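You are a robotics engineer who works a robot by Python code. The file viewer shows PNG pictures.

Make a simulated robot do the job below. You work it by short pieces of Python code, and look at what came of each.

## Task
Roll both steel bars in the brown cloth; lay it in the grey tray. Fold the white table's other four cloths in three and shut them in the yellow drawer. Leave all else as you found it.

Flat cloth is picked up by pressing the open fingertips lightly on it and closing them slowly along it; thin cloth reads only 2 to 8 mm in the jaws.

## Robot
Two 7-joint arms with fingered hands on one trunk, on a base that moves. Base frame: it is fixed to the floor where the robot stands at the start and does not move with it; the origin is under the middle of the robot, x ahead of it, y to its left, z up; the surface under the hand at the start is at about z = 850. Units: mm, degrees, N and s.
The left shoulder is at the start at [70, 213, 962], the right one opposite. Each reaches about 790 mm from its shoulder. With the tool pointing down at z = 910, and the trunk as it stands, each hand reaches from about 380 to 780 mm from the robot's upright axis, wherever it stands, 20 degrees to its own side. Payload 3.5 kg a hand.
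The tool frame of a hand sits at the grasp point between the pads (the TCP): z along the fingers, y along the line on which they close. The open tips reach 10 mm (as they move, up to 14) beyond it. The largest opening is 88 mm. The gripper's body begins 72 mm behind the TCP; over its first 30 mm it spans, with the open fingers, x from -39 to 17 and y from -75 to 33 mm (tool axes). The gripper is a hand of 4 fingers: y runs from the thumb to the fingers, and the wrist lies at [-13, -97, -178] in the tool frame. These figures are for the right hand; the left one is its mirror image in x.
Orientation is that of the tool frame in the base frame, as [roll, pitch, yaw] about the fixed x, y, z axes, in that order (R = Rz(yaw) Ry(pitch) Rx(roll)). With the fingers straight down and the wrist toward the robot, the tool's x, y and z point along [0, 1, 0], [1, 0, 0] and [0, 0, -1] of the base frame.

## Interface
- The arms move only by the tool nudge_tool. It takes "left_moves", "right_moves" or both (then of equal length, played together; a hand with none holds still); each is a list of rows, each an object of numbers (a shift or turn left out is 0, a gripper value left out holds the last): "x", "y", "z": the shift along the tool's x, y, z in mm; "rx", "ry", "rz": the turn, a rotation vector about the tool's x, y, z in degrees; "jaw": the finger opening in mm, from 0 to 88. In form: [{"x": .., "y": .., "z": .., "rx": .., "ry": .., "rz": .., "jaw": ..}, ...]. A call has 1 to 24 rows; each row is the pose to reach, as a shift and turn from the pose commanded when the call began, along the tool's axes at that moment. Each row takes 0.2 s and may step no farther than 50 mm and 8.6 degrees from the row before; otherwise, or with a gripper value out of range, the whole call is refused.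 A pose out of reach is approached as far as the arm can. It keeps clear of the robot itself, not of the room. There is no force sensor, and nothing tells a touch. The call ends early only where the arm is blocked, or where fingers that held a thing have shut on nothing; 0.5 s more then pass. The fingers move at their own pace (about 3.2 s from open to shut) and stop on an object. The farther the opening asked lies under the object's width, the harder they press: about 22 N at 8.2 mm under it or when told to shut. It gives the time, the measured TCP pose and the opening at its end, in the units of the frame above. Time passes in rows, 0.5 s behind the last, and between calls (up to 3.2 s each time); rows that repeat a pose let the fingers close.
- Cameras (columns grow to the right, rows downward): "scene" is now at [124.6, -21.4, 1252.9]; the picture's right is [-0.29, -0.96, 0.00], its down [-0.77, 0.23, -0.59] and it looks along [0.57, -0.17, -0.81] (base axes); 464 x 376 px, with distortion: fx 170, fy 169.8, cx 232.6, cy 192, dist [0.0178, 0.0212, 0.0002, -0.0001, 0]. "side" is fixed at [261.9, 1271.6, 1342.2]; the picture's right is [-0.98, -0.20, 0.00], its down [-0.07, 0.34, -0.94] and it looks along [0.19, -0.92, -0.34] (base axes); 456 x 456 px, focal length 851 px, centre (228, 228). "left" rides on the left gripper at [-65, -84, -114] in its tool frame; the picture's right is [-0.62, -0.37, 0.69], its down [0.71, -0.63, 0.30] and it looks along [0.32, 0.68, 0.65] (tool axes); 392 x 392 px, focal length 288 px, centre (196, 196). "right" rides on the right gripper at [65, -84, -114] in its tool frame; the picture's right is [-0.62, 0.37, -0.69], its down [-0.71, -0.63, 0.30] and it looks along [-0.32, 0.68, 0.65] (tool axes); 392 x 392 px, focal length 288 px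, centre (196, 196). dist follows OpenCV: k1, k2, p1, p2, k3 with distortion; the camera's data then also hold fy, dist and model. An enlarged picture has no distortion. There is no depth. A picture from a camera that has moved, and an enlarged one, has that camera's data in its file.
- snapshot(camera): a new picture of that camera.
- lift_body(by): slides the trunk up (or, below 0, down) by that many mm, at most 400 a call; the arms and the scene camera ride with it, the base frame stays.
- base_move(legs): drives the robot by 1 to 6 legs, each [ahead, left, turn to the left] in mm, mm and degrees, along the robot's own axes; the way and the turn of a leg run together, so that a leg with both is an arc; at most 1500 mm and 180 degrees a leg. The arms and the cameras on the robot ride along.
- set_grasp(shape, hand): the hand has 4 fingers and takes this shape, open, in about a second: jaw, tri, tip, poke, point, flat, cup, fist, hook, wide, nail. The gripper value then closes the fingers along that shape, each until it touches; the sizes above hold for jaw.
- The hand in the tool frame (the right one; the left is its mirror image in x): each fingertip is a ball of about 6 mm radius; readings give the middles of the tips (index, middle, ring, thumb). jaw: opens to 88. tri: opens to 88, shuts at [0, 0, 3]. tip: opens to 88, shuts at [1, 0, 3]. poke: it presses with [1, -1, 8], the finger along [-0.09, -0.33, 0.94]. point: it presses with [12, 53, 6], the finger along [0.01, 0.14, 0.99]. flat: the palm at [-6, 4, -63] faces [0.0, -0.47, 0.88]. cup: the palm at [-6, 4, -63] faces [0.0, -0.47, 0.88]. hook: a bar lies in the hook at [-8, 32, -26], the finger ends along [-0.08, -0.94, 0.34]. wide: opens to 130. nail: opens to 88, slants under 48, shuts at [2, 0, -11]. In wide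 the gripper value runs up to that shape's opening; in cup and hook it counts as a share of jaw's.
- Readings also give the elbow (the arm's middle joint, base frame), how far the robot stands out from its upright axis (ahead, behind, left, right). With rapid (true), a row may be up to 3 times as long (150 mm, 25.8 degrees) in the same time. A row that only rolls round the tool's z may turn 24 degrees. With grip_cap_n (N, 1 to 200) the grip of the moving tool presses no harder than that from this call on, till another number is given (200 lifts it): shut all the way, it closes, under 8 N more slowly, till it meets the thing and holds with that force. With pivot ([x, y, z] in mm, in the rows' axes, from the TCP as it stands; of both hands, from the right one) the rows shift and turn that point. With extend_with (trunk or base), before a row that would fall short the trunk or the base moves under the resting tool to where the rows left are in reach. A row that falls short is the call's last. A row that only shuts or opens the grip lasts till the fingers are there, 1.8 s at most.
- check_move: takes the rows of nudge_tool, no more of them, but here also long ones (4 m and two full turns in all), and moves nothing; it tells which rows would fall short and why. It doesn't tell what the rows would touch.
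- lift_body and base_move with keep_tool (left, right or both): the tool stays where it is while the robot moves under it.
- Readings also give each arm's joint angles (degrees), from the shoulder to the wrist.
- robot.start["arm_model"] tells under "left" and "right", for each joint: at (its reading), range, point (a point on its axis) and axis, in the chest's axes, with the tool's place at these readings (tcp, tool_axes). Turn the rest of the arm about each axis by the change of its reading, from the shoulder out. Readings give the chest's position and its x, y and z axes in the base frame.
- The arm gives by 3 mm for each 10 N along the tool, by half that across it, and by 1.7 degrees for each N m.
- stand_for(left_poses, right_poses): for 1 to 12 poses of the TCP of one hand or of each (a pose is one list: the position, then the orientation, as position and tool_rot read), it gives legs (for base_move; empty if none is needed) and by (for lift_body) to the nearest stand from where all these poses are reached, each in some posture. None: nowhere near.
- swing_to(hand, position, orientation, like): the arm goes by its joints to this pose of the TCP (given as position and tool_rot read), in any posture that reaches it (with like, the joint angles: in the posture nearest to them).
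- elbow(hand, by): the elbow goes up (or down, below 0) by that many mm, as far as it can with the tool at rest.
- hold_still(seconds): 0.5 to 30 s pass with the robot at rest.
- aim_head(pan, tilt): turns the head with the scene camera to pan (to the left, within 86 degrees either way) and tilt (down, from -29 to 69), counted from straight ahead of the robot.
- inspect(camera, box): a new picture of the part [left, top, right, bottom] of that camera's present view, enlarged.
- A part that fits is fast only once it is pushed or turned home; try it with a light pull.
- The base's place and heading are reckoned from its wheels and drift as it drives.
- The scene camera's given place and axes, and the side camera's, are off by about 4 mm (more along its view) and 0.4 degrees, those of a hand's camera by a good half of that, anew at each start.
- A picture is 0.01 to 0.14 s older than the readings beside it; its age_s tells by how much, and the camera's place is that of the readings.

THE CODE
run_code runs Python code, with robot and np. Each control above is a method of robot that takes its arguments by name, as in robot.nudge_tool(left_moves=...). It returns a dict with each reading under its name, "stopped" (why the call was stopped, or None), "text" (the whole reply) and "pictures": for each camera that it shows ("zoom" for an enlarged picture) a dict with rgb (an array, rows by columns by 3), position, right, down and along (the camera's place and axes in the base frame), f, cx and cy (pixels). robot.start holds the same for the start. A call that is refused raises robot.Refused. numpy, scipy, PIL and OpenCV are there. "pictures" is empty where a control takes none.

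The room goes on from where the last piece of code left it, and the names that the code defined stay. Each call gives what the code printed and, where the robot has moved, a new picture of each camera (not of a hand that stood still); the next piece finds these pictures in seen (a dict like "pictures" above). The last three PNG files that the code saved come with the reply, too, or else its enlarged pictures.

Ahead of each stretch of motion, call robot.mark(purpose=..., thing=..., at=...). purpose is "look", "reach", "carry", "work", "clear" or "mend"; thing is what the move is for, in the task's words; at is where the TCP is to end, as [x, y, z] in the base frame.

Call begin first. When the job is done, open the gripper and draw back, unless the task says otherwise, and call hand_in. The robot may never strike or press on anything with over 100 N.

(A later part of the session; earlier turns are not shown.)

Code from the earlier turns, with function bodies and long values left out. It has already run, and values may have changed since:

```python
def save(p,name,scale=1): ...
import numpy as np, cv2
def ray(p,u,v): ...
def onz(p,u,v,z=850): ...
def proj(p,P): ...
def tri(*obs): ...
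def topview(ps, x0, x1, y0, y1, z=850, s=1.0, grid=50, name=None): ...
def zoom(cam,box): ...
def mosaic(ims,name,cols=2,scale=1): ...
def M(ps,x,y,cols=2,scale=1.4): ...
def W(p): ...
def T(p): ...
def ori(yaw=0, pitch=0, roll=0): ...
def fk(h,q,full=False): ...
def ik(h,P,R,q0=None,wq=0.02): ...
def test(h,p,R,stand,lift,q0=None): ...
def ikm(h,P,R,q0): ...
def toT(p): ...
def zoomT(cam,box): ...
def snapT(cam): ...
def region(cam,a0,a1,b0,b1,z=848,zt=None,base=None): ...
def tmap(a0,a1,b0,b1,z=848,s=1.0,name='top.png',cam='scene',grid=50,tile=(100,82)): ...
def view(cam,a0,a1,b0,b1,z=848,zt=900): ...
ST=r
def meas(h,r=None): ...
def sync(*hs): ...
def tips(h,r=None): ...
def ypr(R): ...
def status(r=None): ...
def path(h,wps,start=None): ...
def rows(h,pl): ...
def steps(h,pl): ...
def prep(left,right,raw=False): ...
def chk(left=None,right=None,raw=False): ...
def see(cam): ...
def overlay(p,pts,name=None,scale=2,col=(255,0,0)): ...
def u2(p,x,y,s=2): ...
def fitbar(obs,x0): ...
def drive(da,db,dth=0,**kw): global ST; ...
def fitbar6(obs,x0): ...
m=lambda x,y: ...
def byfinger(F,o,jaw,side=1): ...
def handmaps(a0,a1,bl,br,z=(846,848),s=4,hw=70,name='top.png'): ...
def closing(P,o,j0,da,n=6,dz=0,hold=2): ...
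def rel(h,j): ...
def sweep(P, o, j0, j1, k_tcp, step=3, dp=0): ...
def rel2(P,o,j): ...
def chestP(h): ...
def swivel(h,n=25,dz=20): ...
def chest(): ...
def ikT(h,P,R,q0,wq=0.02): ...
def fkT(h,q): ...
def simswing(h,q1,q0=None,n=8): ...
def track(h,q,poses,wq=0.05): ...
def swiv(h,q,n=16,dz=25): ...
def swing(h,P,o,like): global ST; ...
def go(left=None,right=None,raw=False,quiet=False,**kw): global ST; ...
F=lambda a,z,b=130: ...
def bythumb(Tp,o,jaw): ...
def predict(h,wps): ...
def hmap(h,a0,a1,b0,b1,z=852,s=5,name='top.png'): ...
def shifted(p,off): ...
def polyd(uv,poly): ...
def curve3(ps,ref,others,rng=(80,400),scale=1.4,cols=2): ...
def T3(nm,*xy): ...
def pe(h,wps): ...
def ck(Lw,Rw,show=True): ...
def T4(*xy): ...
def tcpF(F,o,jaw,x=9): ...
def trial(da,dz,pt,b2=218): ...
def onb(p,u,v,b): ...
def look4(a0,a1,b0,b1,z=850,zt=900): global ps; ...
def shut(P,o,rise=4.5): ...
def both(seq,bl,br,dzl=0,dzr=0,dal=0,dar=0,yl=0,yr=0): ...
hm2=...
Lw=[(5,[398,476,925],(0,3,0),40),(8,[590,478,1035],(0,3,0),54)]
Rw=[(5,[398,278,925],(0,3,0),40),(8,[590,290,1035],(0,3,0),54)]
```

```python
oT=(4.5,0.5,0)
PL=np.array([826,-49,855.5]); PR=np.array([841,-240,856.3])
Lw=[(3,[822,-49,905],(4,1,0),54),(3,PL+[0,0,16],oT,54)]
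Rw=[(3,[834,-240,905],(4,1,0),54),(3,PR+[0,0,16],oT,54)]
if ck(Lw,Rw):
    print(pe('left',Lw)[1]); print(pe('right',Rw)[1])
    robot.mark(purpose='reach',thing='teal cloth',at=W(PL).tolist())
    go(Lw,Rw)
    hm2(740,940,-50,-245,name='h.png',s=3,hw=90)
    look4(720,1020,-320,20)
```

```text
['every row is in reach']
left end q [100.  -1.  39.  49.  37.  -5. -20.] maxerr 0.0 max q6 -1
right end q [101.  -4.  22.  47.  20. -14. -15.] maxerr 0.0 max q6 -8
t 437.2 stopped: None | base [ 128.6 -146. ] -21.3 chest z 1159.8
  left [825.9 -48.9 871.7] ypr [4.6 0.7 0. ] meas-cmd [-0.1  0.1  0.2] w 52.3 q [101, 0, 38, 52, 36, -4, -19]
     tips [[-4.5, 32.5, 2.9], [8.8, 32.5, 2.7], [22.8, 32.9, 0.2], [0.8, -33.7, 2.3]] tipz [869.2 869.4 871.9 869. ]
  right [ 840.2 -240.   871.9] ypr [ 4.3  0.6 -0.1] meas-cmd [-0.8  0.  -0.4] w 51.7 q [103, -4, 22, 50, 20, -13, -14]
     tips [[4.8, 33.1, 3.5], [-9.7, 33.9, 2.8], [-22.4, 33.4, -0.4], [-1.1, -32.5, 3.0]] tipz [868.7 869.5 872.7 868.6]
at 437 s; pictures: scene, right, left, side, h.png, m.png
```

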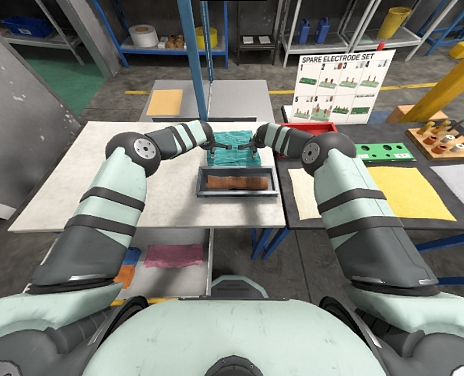

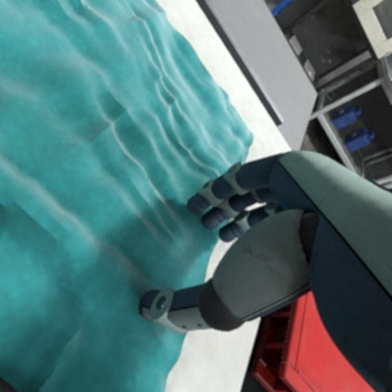

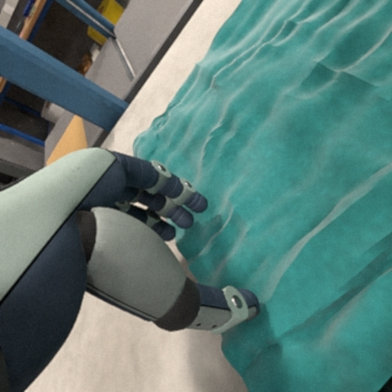

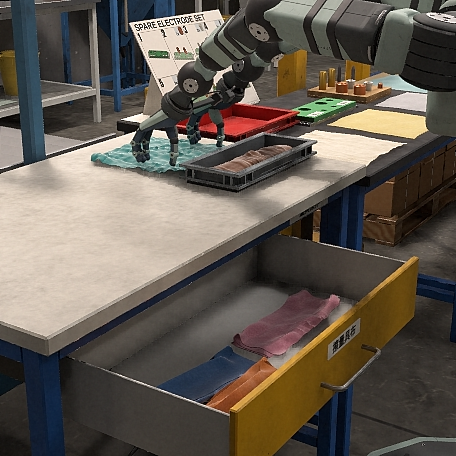

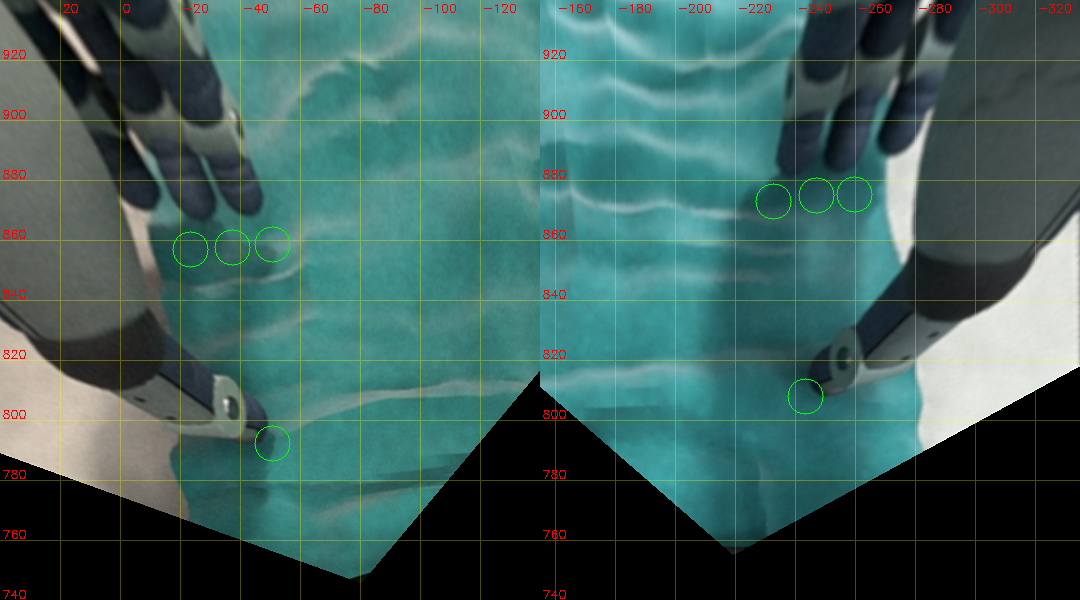

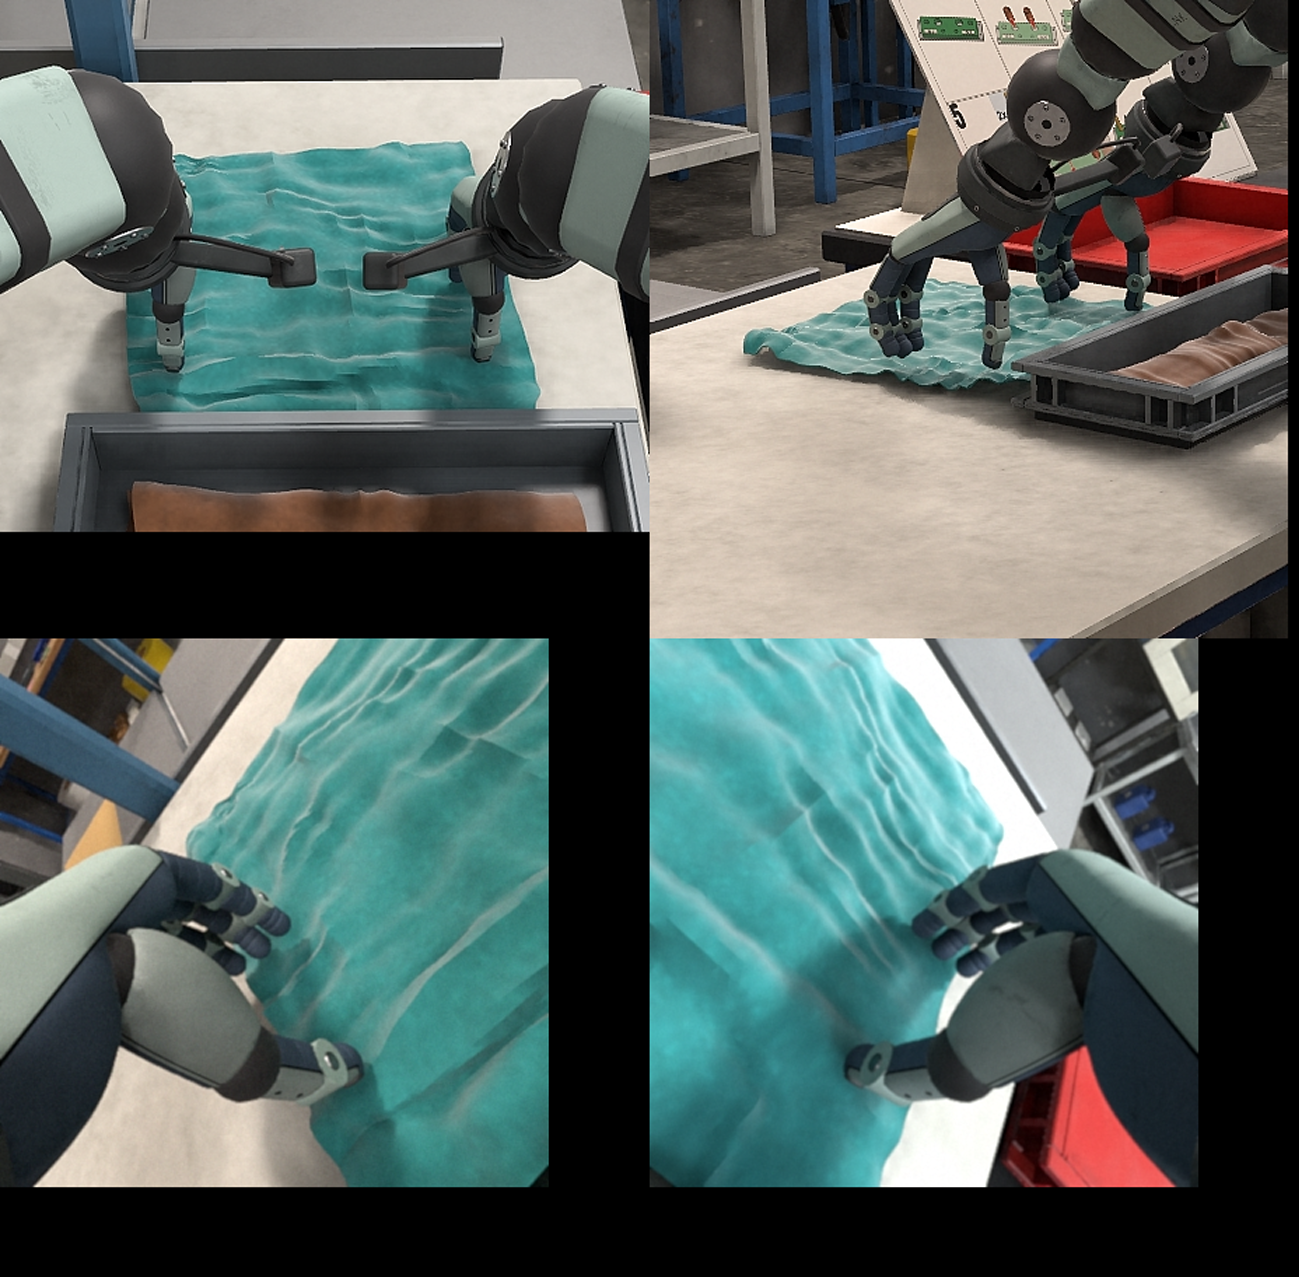

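```python
PL=np.array([826,-50,854.8]); PR=np.array([840,-240,855.8])
robot.mark(purpose='reach',thing='teal cloth',at=W(PL).tolist())
def pin(P): return [(2,P,oT,54),(1,None,None,54)]+sweep(P,oT,54,27,0.0)
go(pin(PL),pin(PR),grip_cap_n=200)
look4(720,1020,-320,20)
```

```text
t 443.0 stopped: None | base [ 128.7 -145.9] -21.3 chest z 1159.7
  left [825.5 -49.5 858. ] ypr [ 4.6  0.9 -0. ] meas-cmd [-0.5  0.5  3.2] w 24.6 q [99, -1, 38, 50, 35, -3, -19]
     tips [[-5.3, 14.8, 3.0], [8.9, 17.6, 2.8], [23.3, 13.0, -0.1], [0.7, -13.4, 1.3]] tipz [855.2 855.5 858.3 856.5]
  right [ 840.6 -240.3  860.9] ypr [ 4.7  1.1 -0.2] meas-cmd [ 0.6 -0.3  5.1] w 22.9 q [100, -4, 22, 48, 19, -12, -15]
     tips [[4.6, 13.6, 1.9], [-9.6, 16.5, 2.4], [-23.1, 13.7, -0.8], [0.7, -11.3, 0.6]] tipz [859.2 858.9 862.  860.1]
at 443 s; pictures: scene, right, left, side, m.png
```

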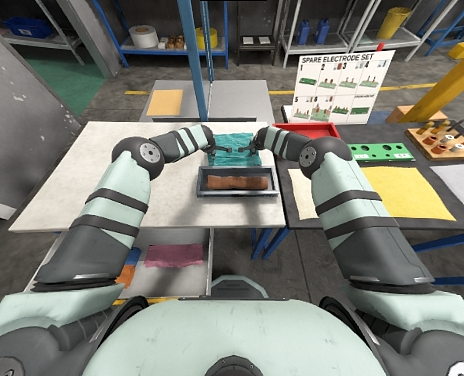

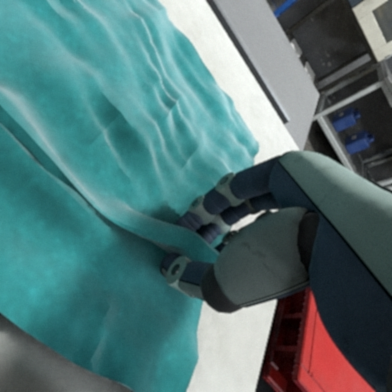

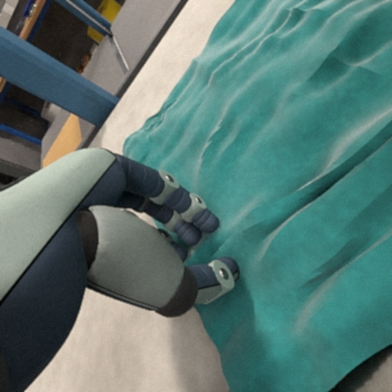

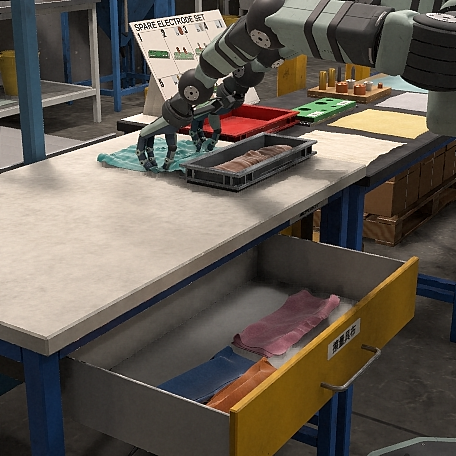

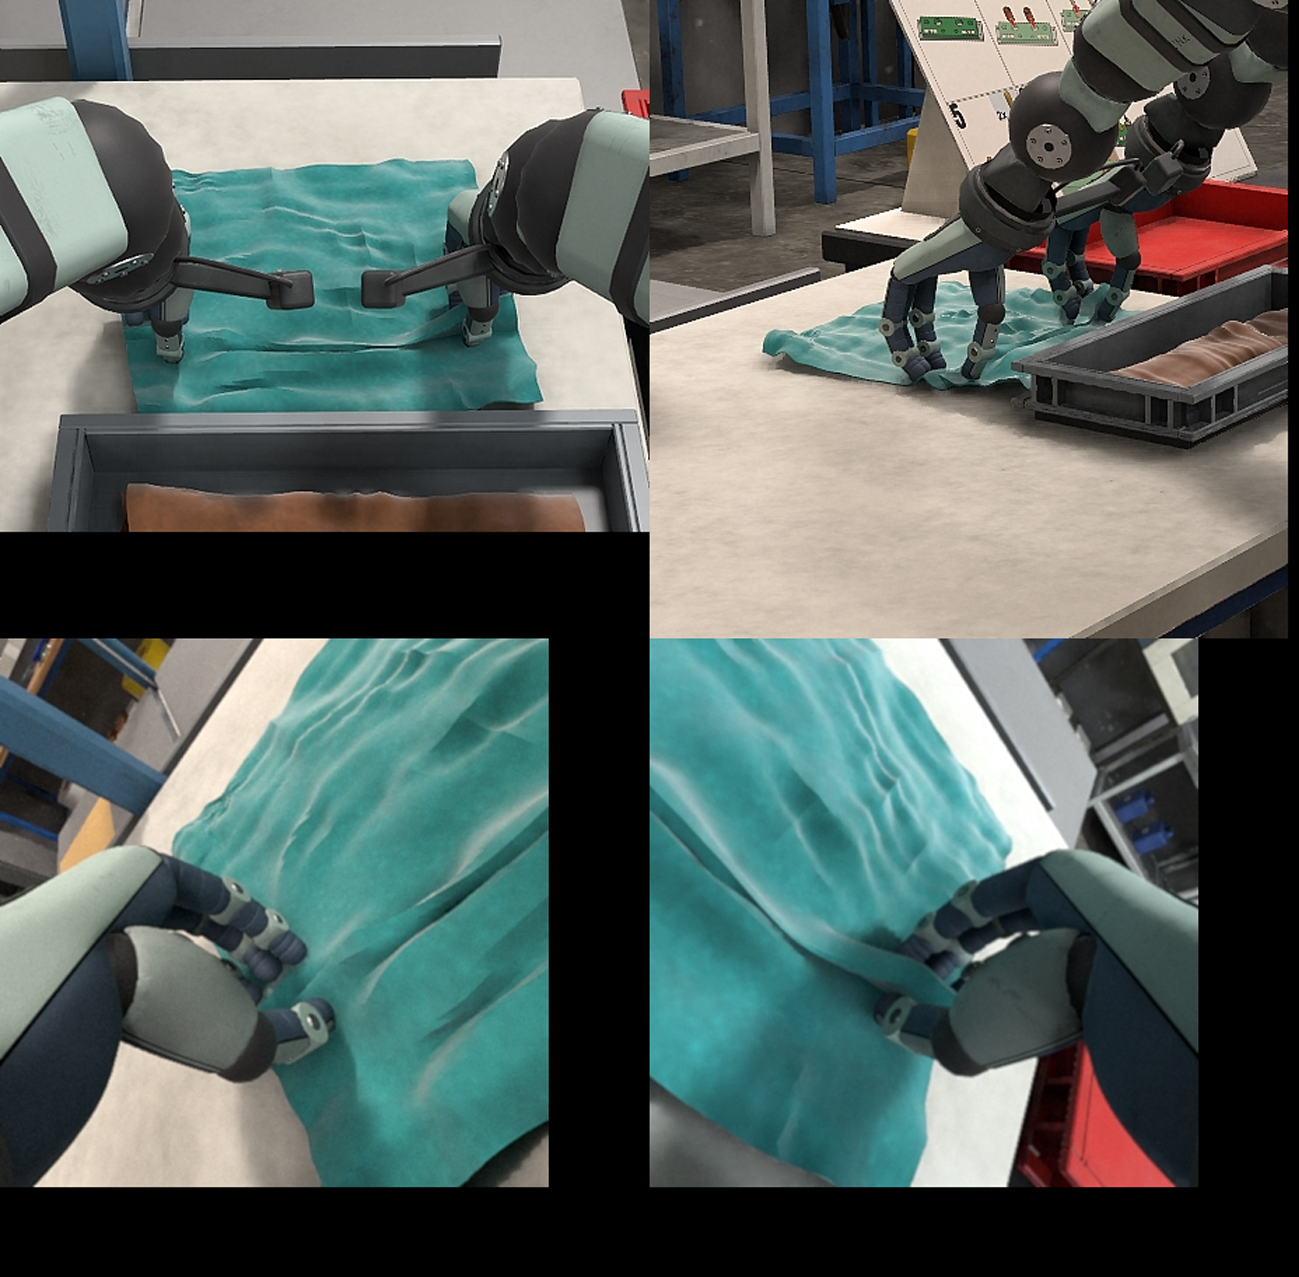

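```python
A=zoomT('left',[150,170,300,320])['rgb']; B=view('side',770,880,-80,-10,850,890)['rgb']
mosaic([A,B],'m.png',2,1.4)
hm2(740,940,-50,-245,name='h.png',s=3,hw=90)
```

```text
at 443 s; pictures: m.png, h.png
```

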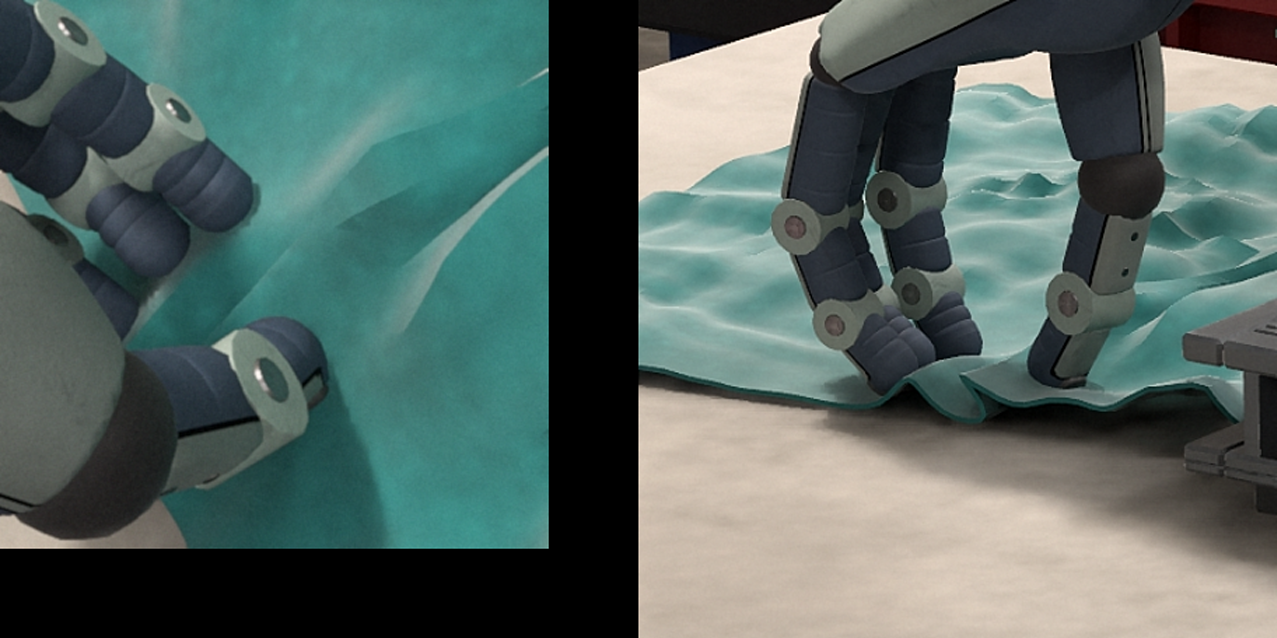

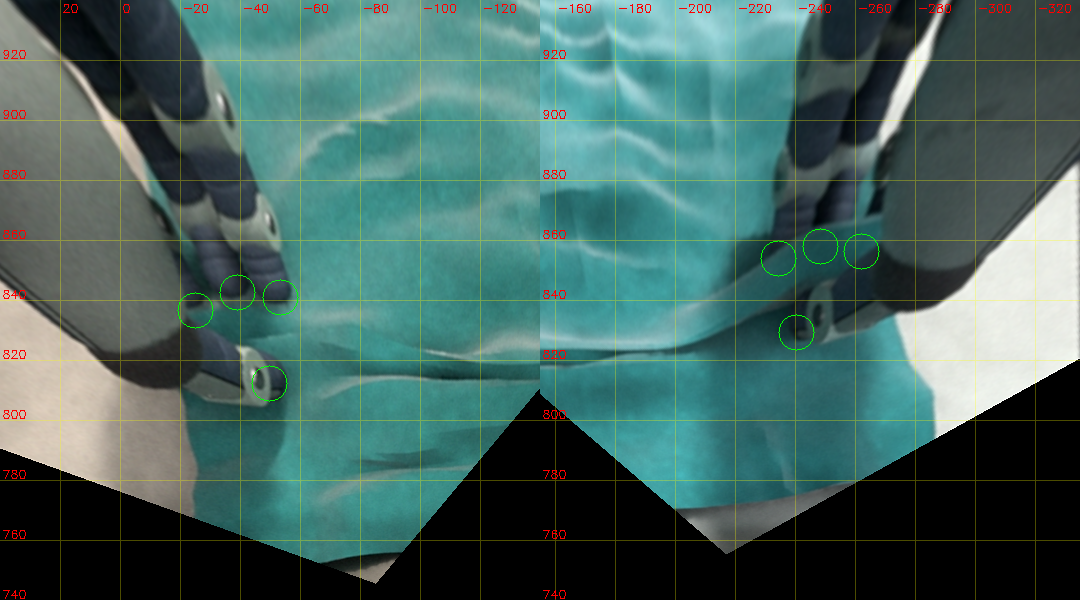

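```python
shL=[(1,PL+[0,0,dz],oT,j) for dz,j in ((0,24),(0,21),(0.3,18),(0.6,15),(1.2,10),(2.2,4),(3,0))]+[(2,None,None,0)]
shR=[(1,PR+[0,0,dz],oT,j) for dz,j in ((0.5,24),(1,21),(1.5,18),(2,15),(3,10),(4.5,4),(5.5,0))]+[(2,None,None,0)]
go(shL,shR,grip_cap_n=14)
A=zoomT('left',[150,170,300,320])['rgb']; B=view('side',770,880,-80,-10,850,890)['rgb']; C=zoomT('right',[92,170,242,320])['rgb']
mosaic([A,B,C],'m.png',2,1.2)
```

```text
t 445.7 stopped: None | base [ 128.6 -146. ] -21.3 chest z 1159.7
  left [825.1 -49.7 858.5] ypr [4.6 0.7 0. ] meas-cmd [-0.9  0.3  0.7] w 8.4 q [99, -1, 38, 51, 36, -3, -19]
     tips [[-6.0, 8.7, 2.6], [10.9, 9.1, 1.9], [23.0, 5.8, 0.5], [-0.2, -3.8, -0.4]] tipz [856.  856.7 858.1 858.9]
  right [ 838.7 -240.6  861.5] ypr [ 4.7  0.5 -0.1] meas-cmd [-1.3 -0.6  0.2] w 7.6 q [101, -4, 22, 49, 19, -12, -14]
     tips [[4.0, 8.5, 3.0], [-8.6, 7.5, 1.8], [-23.3, 4.7, -0.2], [1.2, -2.9, -0.5]] tipz [858.6 859.8 861.8 862. ]
at 446 s; pictures: scene, right, left, side, m.png
```

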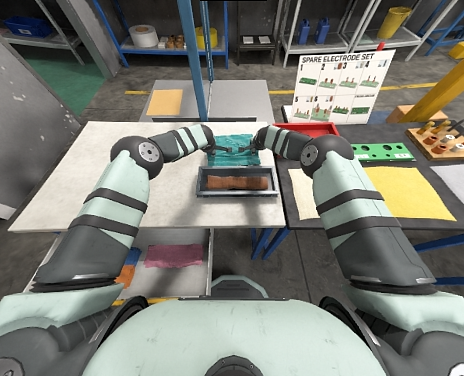

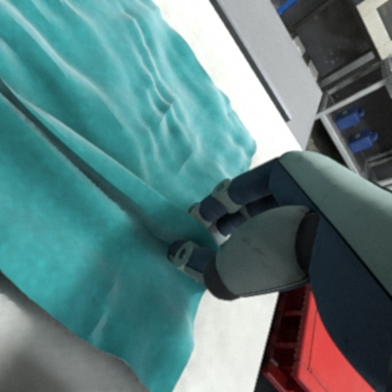

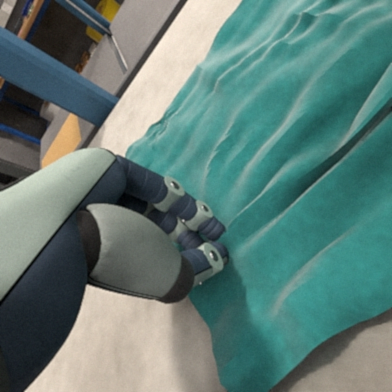

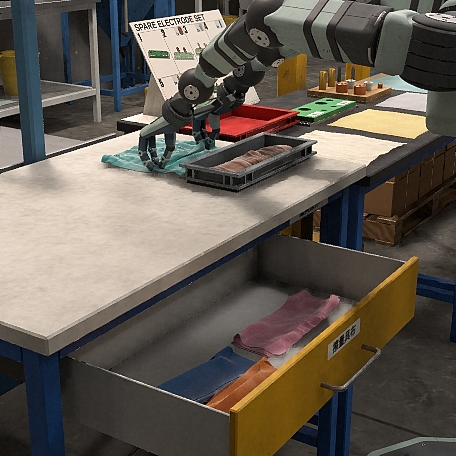

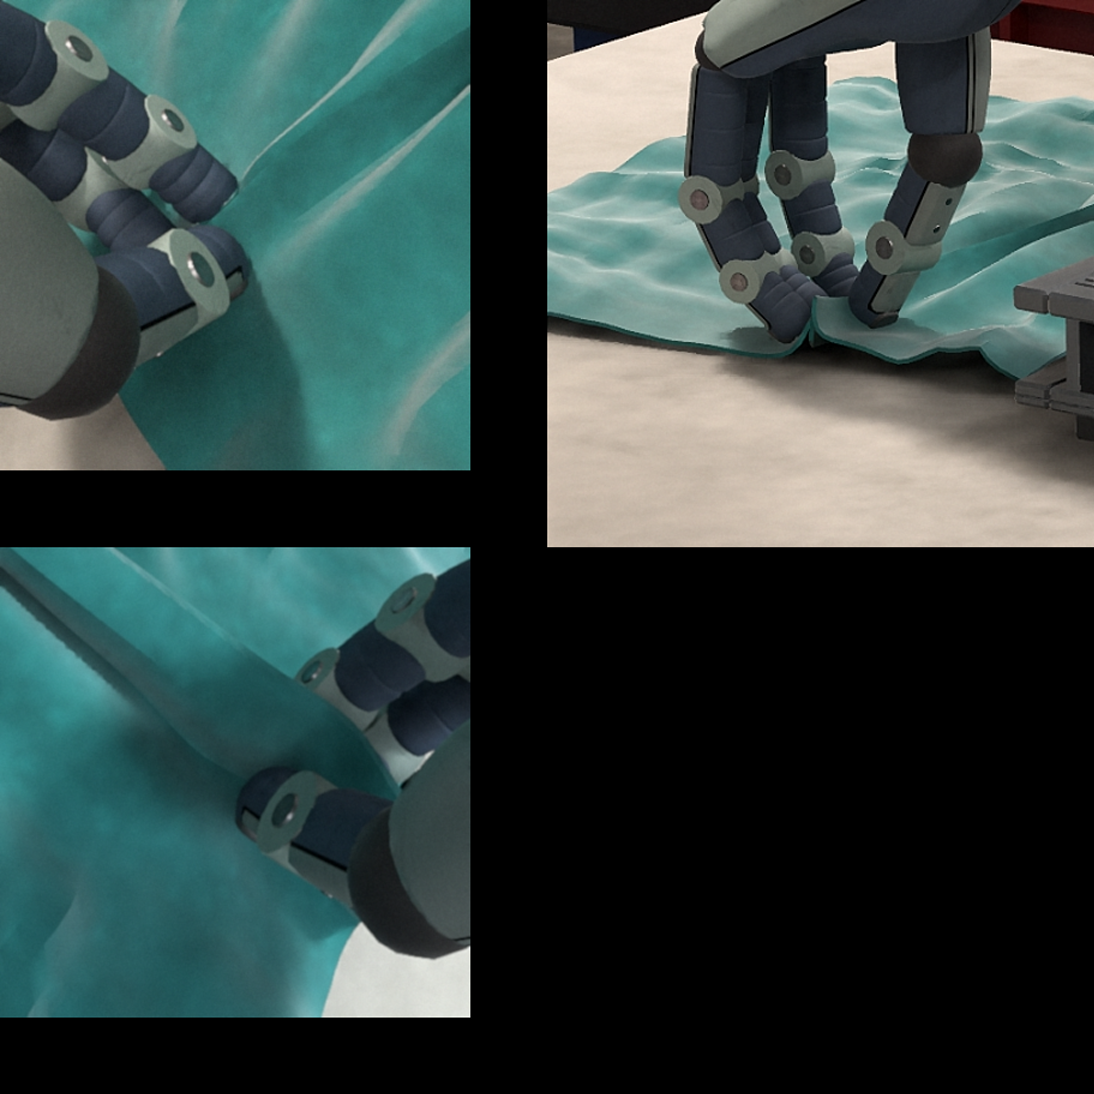

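```python
robot.mark(purpose='carry',thing='teal cloth',at=W(PL+[0,0,33]).tolist())
go([(4,PL+[0,0,33],oT,0)],[(4,PR+[0,0,35],oT,0)])
A=zoomT('left',[150,170,300,320])['rgb']; B=view('side',760,890,-80,-10,850,910)['rgb']; C=zoomT('right',[92,170,242,320])['rgb']; D=view('scene',720,1020,-320,20,850,900)['rgb']
mosaic([A,B,C,D],'m.png',2,1.2)
```

```text
t 447.0 stopped: None | base [ 128.6 -146. ] -21.3 chest z 1159.7
  left [824.9 -49.8 888. ] ypr [4.6 0.7 0. ] meas-cmd [-1.1  0.2  0.2] w 5.2 q [104, 0, 39, 54, 37, -4, -19]
     tips [[-5.0, 7.7, 3.2], [9.2, 8.8, 1.8], [22.7, 4.4, 1.0], [-0.5, -4.3, 2.0]] tipz [884.9 886.3 887.1 885.9]
  right [ 839.1 -240.3  890.7] ypr [4.6 0.4 0. ] meas-cmd [-0.9 -0.3 -0.1] w 7.3 q [106, -3, 22, 52, 20, -14, -14]
     tips [[4.0, 8.5, 3.0], [-8.9, 6.4, 1.9], [-23.3, 4.7, -0.2], [1.2, -2.9, -0.5]] tipz [887.8 888.8 890.9 891.2]
at 447 s; pictures: scene, right, left, side, m.png
```

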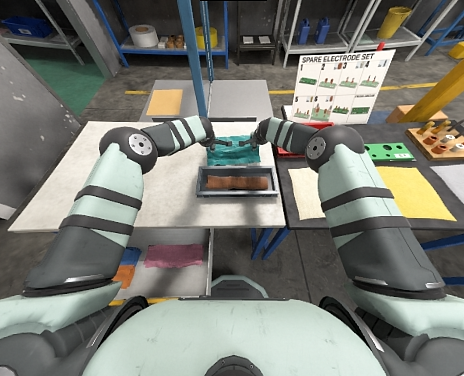

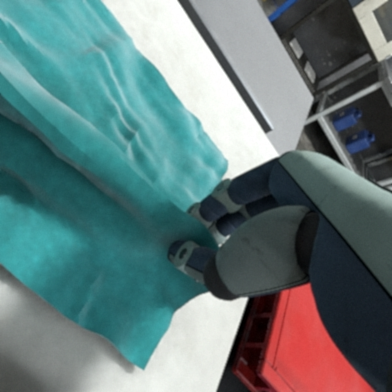

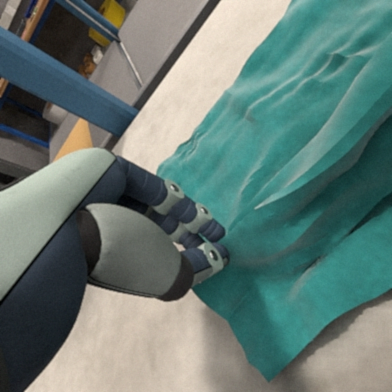

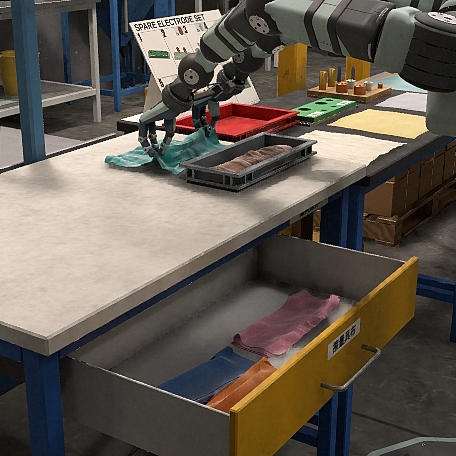

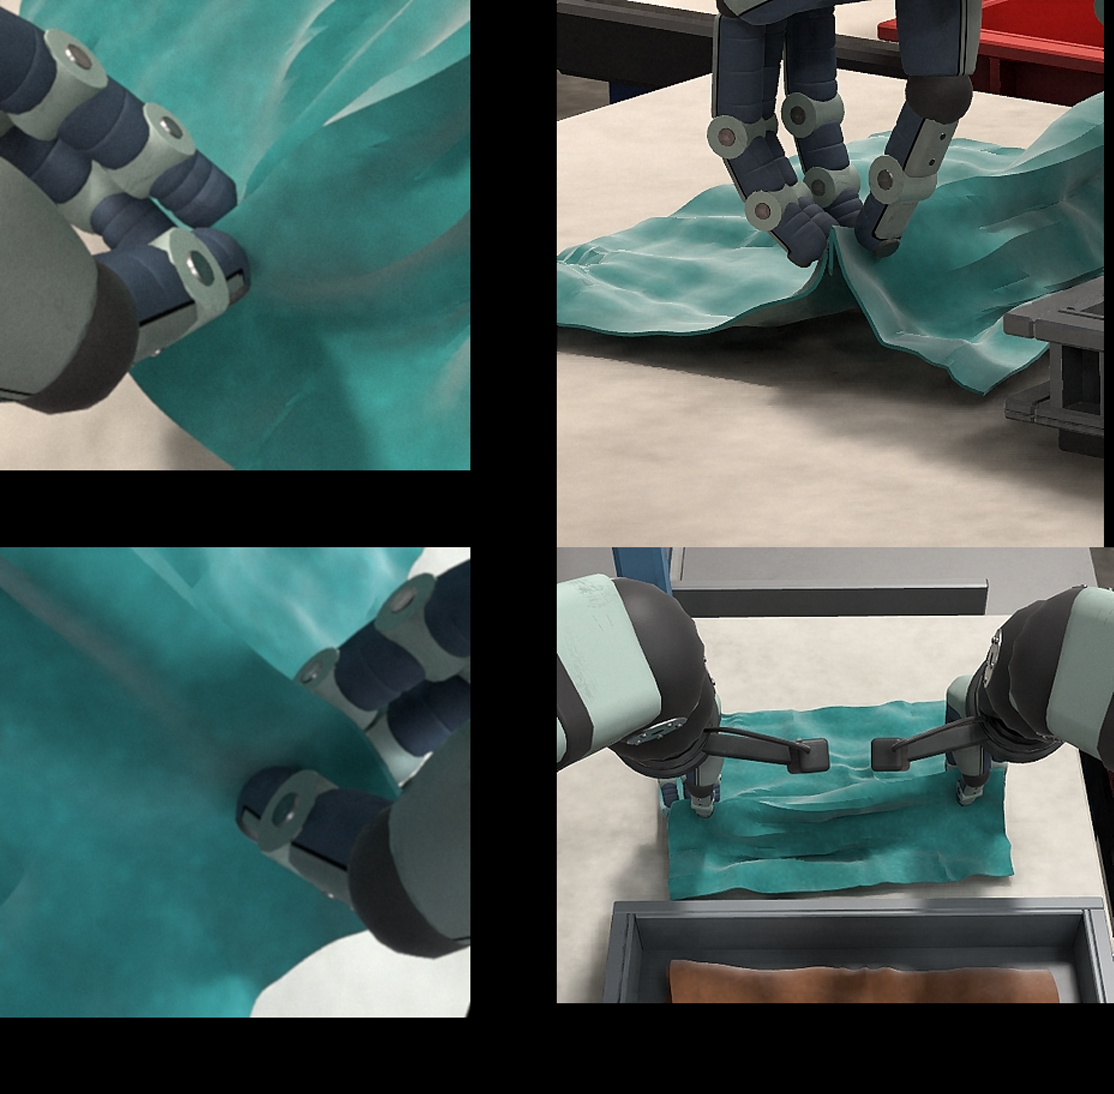

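```python
Lw=[(10,[833,-49.5,1003],(0,0,0),0)]
Rw=[(10,[833,-240.0,1003],(0,0,0),0)]
if ck(Lw,Rw):
    robot.mark(purpose='carry',thing='teal cloth',at=W([833,-49.5,1078]).tolist())
    go(Lw,Rw)
    r=robot.lift_body(by=75); ST.update(r); sync('left','right'); status()
    A=zoomT('left',[150,170,300,320])['rgb']; B=view('side',740,930,-280,-10,860,1100)['rgb']; C=zoomT('right',[92,170,242,320])['rgb']; D=view('scene',780,880,-320,20,880,1100)['rgb']
    mosaic([A,B,C,D],'m.png',2,1.2)
```

```text
['every row is in reach']
t 449.4 stopped: None | base [ 128.6 -146. ] -21.3 chest z 1159.7
  left [ 831.7  -49.4 1003.6] ypr [ 0.2  0.1 -0.2] meas-cmd [-1.3  0.1  0.6] w 5.2 q [116, 0, 39, 53, 40, -18, -24]
     tips [[-5.0, 7.7, 3.2], [9.2, 8.8, 1.8], [22.7, 4.4, 1.0], [-0.5, -4.3, 2.0]] tipz [1000.4 1001.8 1002.5 1001.6]
  right [ 832.  -240.1 1002.8] ypr [-0.1  0.1  0.2] meas-cmd [-1.  -0.1 -0.2] w 7.3 q [120, -4, 24, 57, 27, -22, -10]
     tips [[4.0, 8.5, 3.0], [-8.9, 6.4, 1.9], [-23.3, 4.7, -0.2], [1.2, -2.9, -0.5]] tipz [ 999.8 1000.9 1002.9 1003.3]
t 450.9 stopped: None | base [ 128.6 -146. ] -21.3 chest z 1233.7
  left [ 832.7  -49.2 1077.9] ypr [ 0.2  0.1 -0.2] meas-cmd [0. 0. 0.] w 5.2 q [115, 1, 41, 52, 42, -17, -26]
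     tips [[-5.0, 7.7, 3.2], [9.2, 8.8, 1.8], [22.7, 4.4, 1.0], [-0.5, -4.3, 2.0]] tipz [1074.7 1076.1 1076.8 1075.9]
  right [ 832.1 -240.5 1076.8] ypr [-0.1 -0.   0.2] meas-cmd [0. 0. 0.] w 7.3 q [120, -3, 26, 57, 28, -22, -11]
     tips [[4.0, 8.5, 3.0], [-8.9, 6.4, 1.9], [-23.3, 4.7, -0.2], [1.2, -2.9, -0.5]] tipz [1073.8 1074.9 1076.9 1077.3]
at 451 s; pictures: scene, right, left, side, m.png
```

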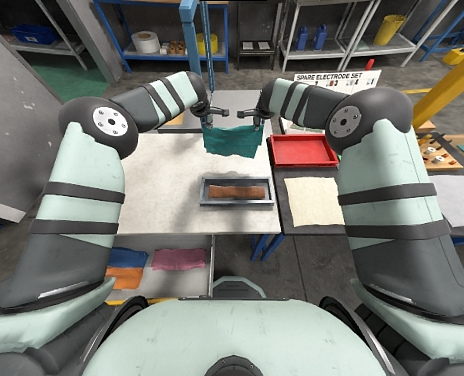

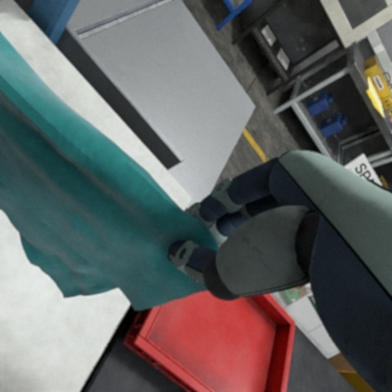

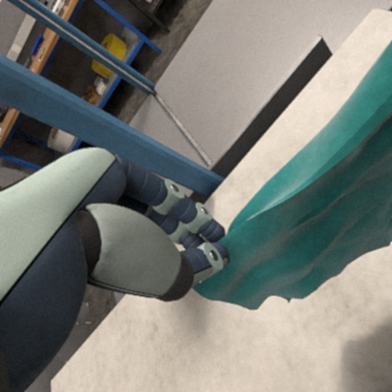

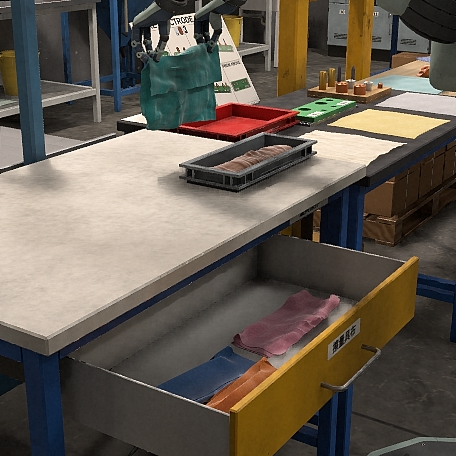

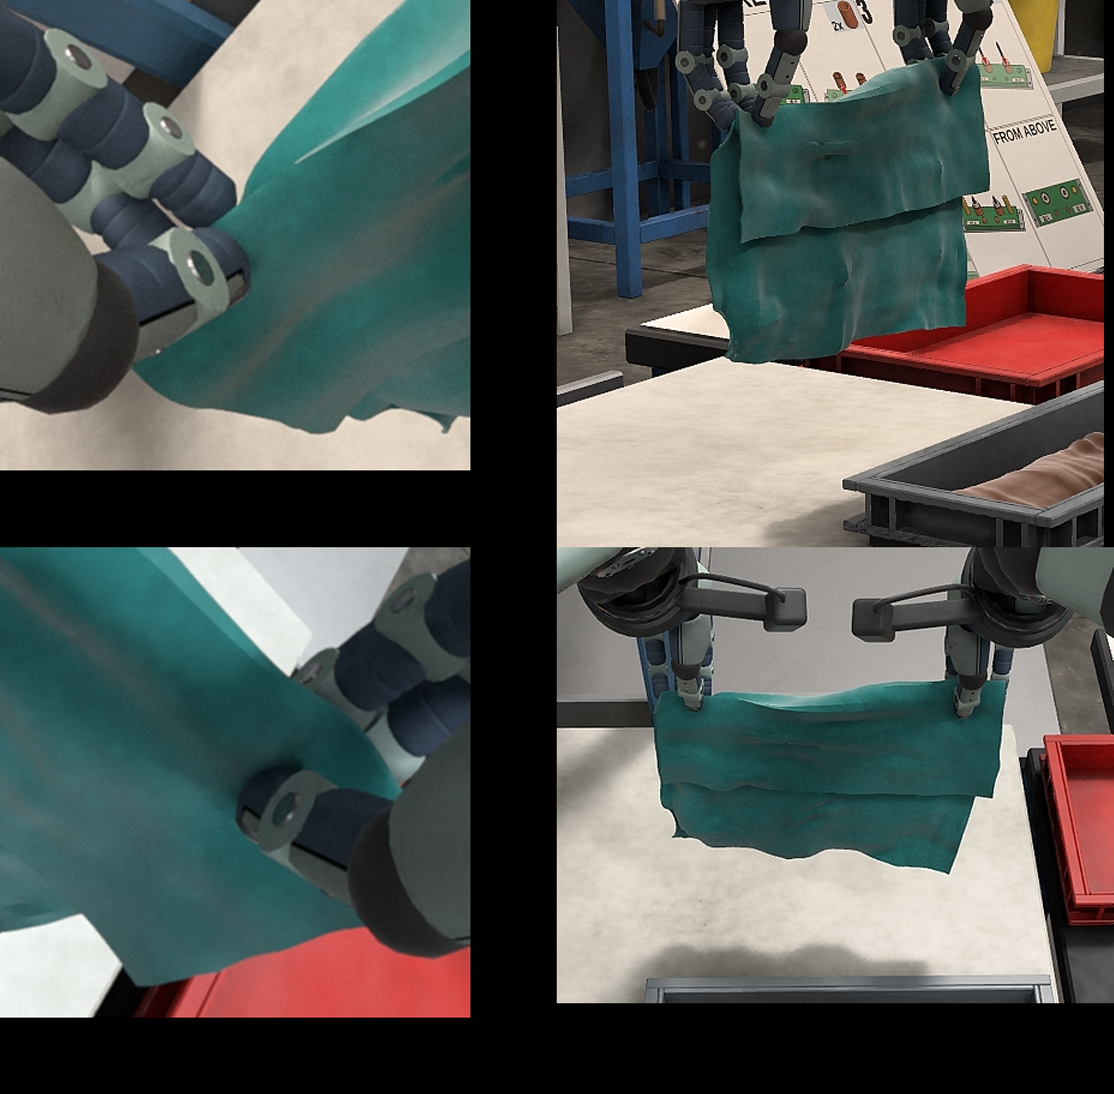

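```python
status()
pB=view('side',740,930,-280,-10,860,1100); pD=view('scene',780,880,-320,20,880,1100)
print(pB['rgb'].shape,pD['rgb'].shape)
mosaic([pB['rgb'],pD['rgb']],'m.png',2,1.6)
```

```text
t 450.9 stopped: None | base [ 128.6 -146. ] -21.3 chest z 1233.7
  left [ 832.7  -49.2 1077.9] ypr [ 0.2  0.1 -0.2] meas-cmd [0. 0. 0.] w 5.2 q [115, 1, 41, 52, 42, -17, -26]
     tips [[-5.0, 7.7, 3.2], [9.2, 8.8, 1.8], [22.7, 4.4, 1.0], [-0.5, -4.3, 2.0]] tipz [1074.7 1076.1 1076.8 1075.9]
  right [ 832.1 -240.5 1076.8] ypr [-0.1 -0.   0.2] meas-cmd [0. 0. 0.] w 7.3 q [120, -3, 26, 57, 28, -22, -11]
     tips [[4.0, 8.5, 3.0], [-8.9, 6.4, 1.9], [-23.3, 4.7, -0.2], [1.2, -2.9, -0.5]] tipz [1073.8 1074.9 1076.9 1077.3]
(456, 456, 3) (380, 464, 3)
at 452 s; pictures: m.png
```

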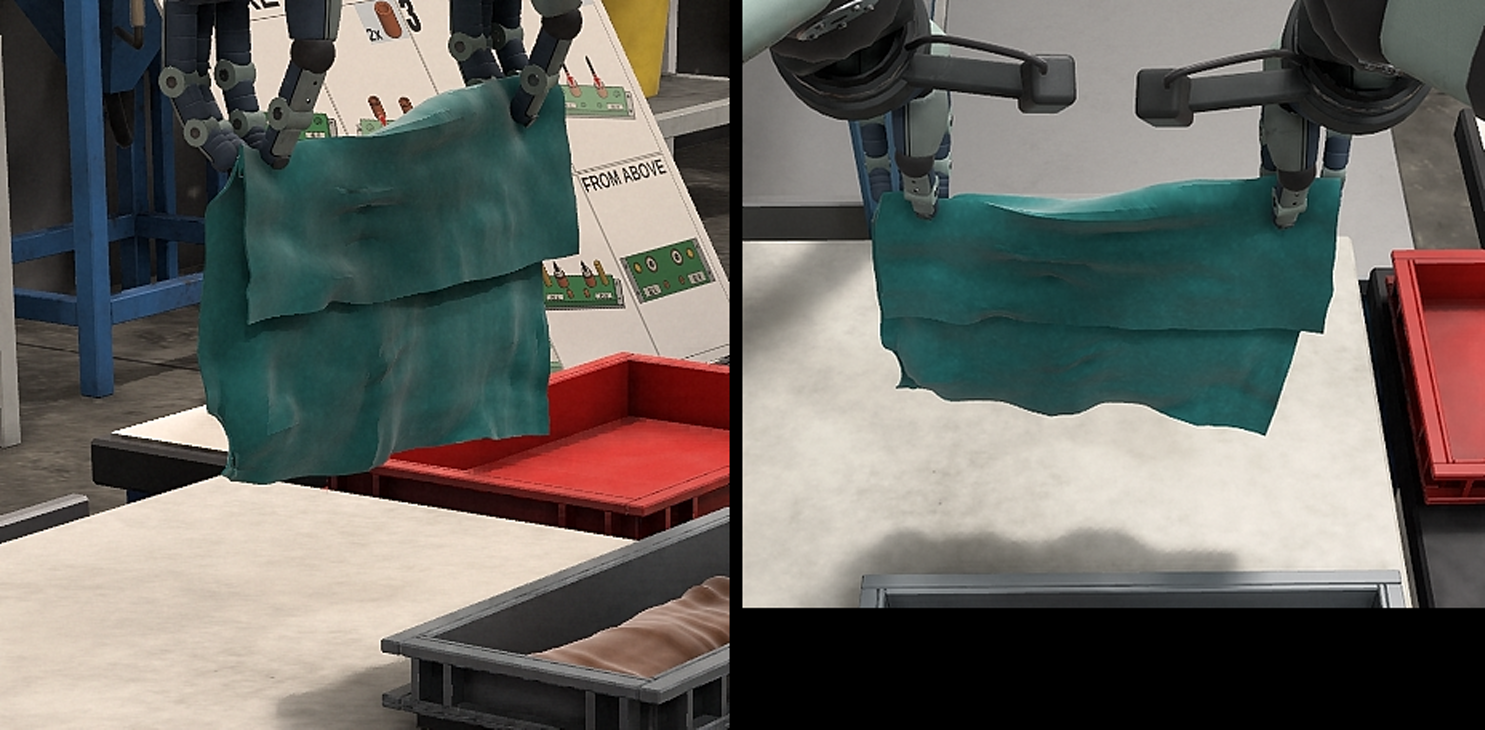

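```python
pp=[pB,pD]
def TT(*xy): return tri(*[M(pp,x,y,2,1.6) for x,y in xy])
for n,a,b in [('thumbL',(275,166),(925,216)),('thumbR',(524,124),(1286,227)),('crestL',(243,145),(881,194)),('crestR',(562,82),(1340,178)),('flapL',(247,324),(883,319)),('flapR',(578,255),(1324,332)),('hemL',(228,478),(899,388)),('hemR',(549,435),(1266,436))]:
    print(n,TT(a,b))
```

```text
thumbL (array([ 821.3,  -52.6, 1073.4]), [0.9, 0.9])
thumbR (array([ 820.8, -238.4, 1067.9]), [1.1, 1.1])
crestL (array([ 822.1,  -31.8, 1085.3]), [0.3, 0.3])
crestR (array([ 822.5, -264.7, 1088.6]), [5.3, 5.3])
flapL (array([ 814.6,  -22.6, 1011.2]), [1.5, 1.5])
flapR (array([ 810.6, -266.4, 1004.9]), [0.1, 0.1])
hemL (array([827.9, -21.8, 944. ]), [0.5, 0.5])
hemR (array([ 810.8, -242.8,  922.6]), [0.9, 0.9])
at 452 s; pictures: none, as the robot has not moved
```

```python
Lw=[(12,[600,-49.5,1075],(0,0,0),0)]
Rw=[(12,[600,-240.0,1075],(0,0,0),0)]
if ck(Lw,Rw):
    print(pe('left',Lw)[1]); print(pe('right',Rw)[1])
    robot.mark(purpose='carry',thing='teal cloth',at=W([380,190,900]).tolist())
    go(Lw,Rw)
    drive(-203,255,0)
    ps_=tmap(230,620,-120,540,z=672,s=1.6,name='top.png')
    look4(250,520,-80,260,z=665,zt=1090)
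```

```text
['every row is in reach']
left end q [138.  19.  51. 125.  54.  10.   9.] maxerr 0.0 max q6 10
right end q [149.   7.  36. 126.  36.   7.  14.] maxerr 0.0 max q6 7
t 455.1 stopped: None | base [ 128.7 -145.9] -21.3 chest z 1233.8
  left [ 599.1  -49.  1076. ] ypr [-0.2 -0.1  0. ] meas-cmd [-0.9  0.5  1. ] w 5.2 q [139, 19, 51, 125, 54, 10, 9]
     tips [[-5.0, 7.7, 3.2], [9.2, 8.8, 1.8], [22.7, 4.4, 1.0], [-0.5, -4.3, 2.0]] tipz [1072.8 1074.2 1075.  1074. ]
  right [ 599.3 -239.8 1076.3] ypr [ 0.1 -0.3 -0.3] meas-cmd [-0.7  0.2  1.3] w 7.1 q [150, 7, 36, 126, 36, 6, 14]
     tips [[4.0, 8.5, 3.0], [-8.9, 6.4, 1.9], [-23.3, 4.7, -0.2], [1.2, -2.9, -0.5]] tipz [1073.2 1074.4 1076.6 1076.8]
t 457.5 stopped: None | base [-68.  103.5] -21.0 chest z 1233.7
  left [ 398.8  200.2 1075.4] ypr [-0.2 -0.4  0.3] meas-cmd [0. 0. 0.] w 5.2 q [139, 19, 51, 125, 54, 9, 8]
     tips [[-5.0, 7.7, 3.2], [9.2, 8.8, 1.8], [22.7, 4.4, 1.0], [-0.5, -4.3, 2.0]] tipz [1072.1 1073.6 1074.5 1073.4]
  right [ 399.1    9.2 1074.9] ypr [-0.1 -0.4 -0.1] meas-cmd [0. 0. 0.] w 7.1 q [149, 7, 36, 126, 36, 6, 14]
     tips [[4.0, 8.5, 3.0], [-8.9, 6.4, 1.9], [-23.3, 4.7, -0.2], [1.2, -2.9, -0.5]] tipz [1071.8 1073.  1075.1 1075.4]
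at 459 s; pictures: scene, right, left, side, top.png, m.png
```

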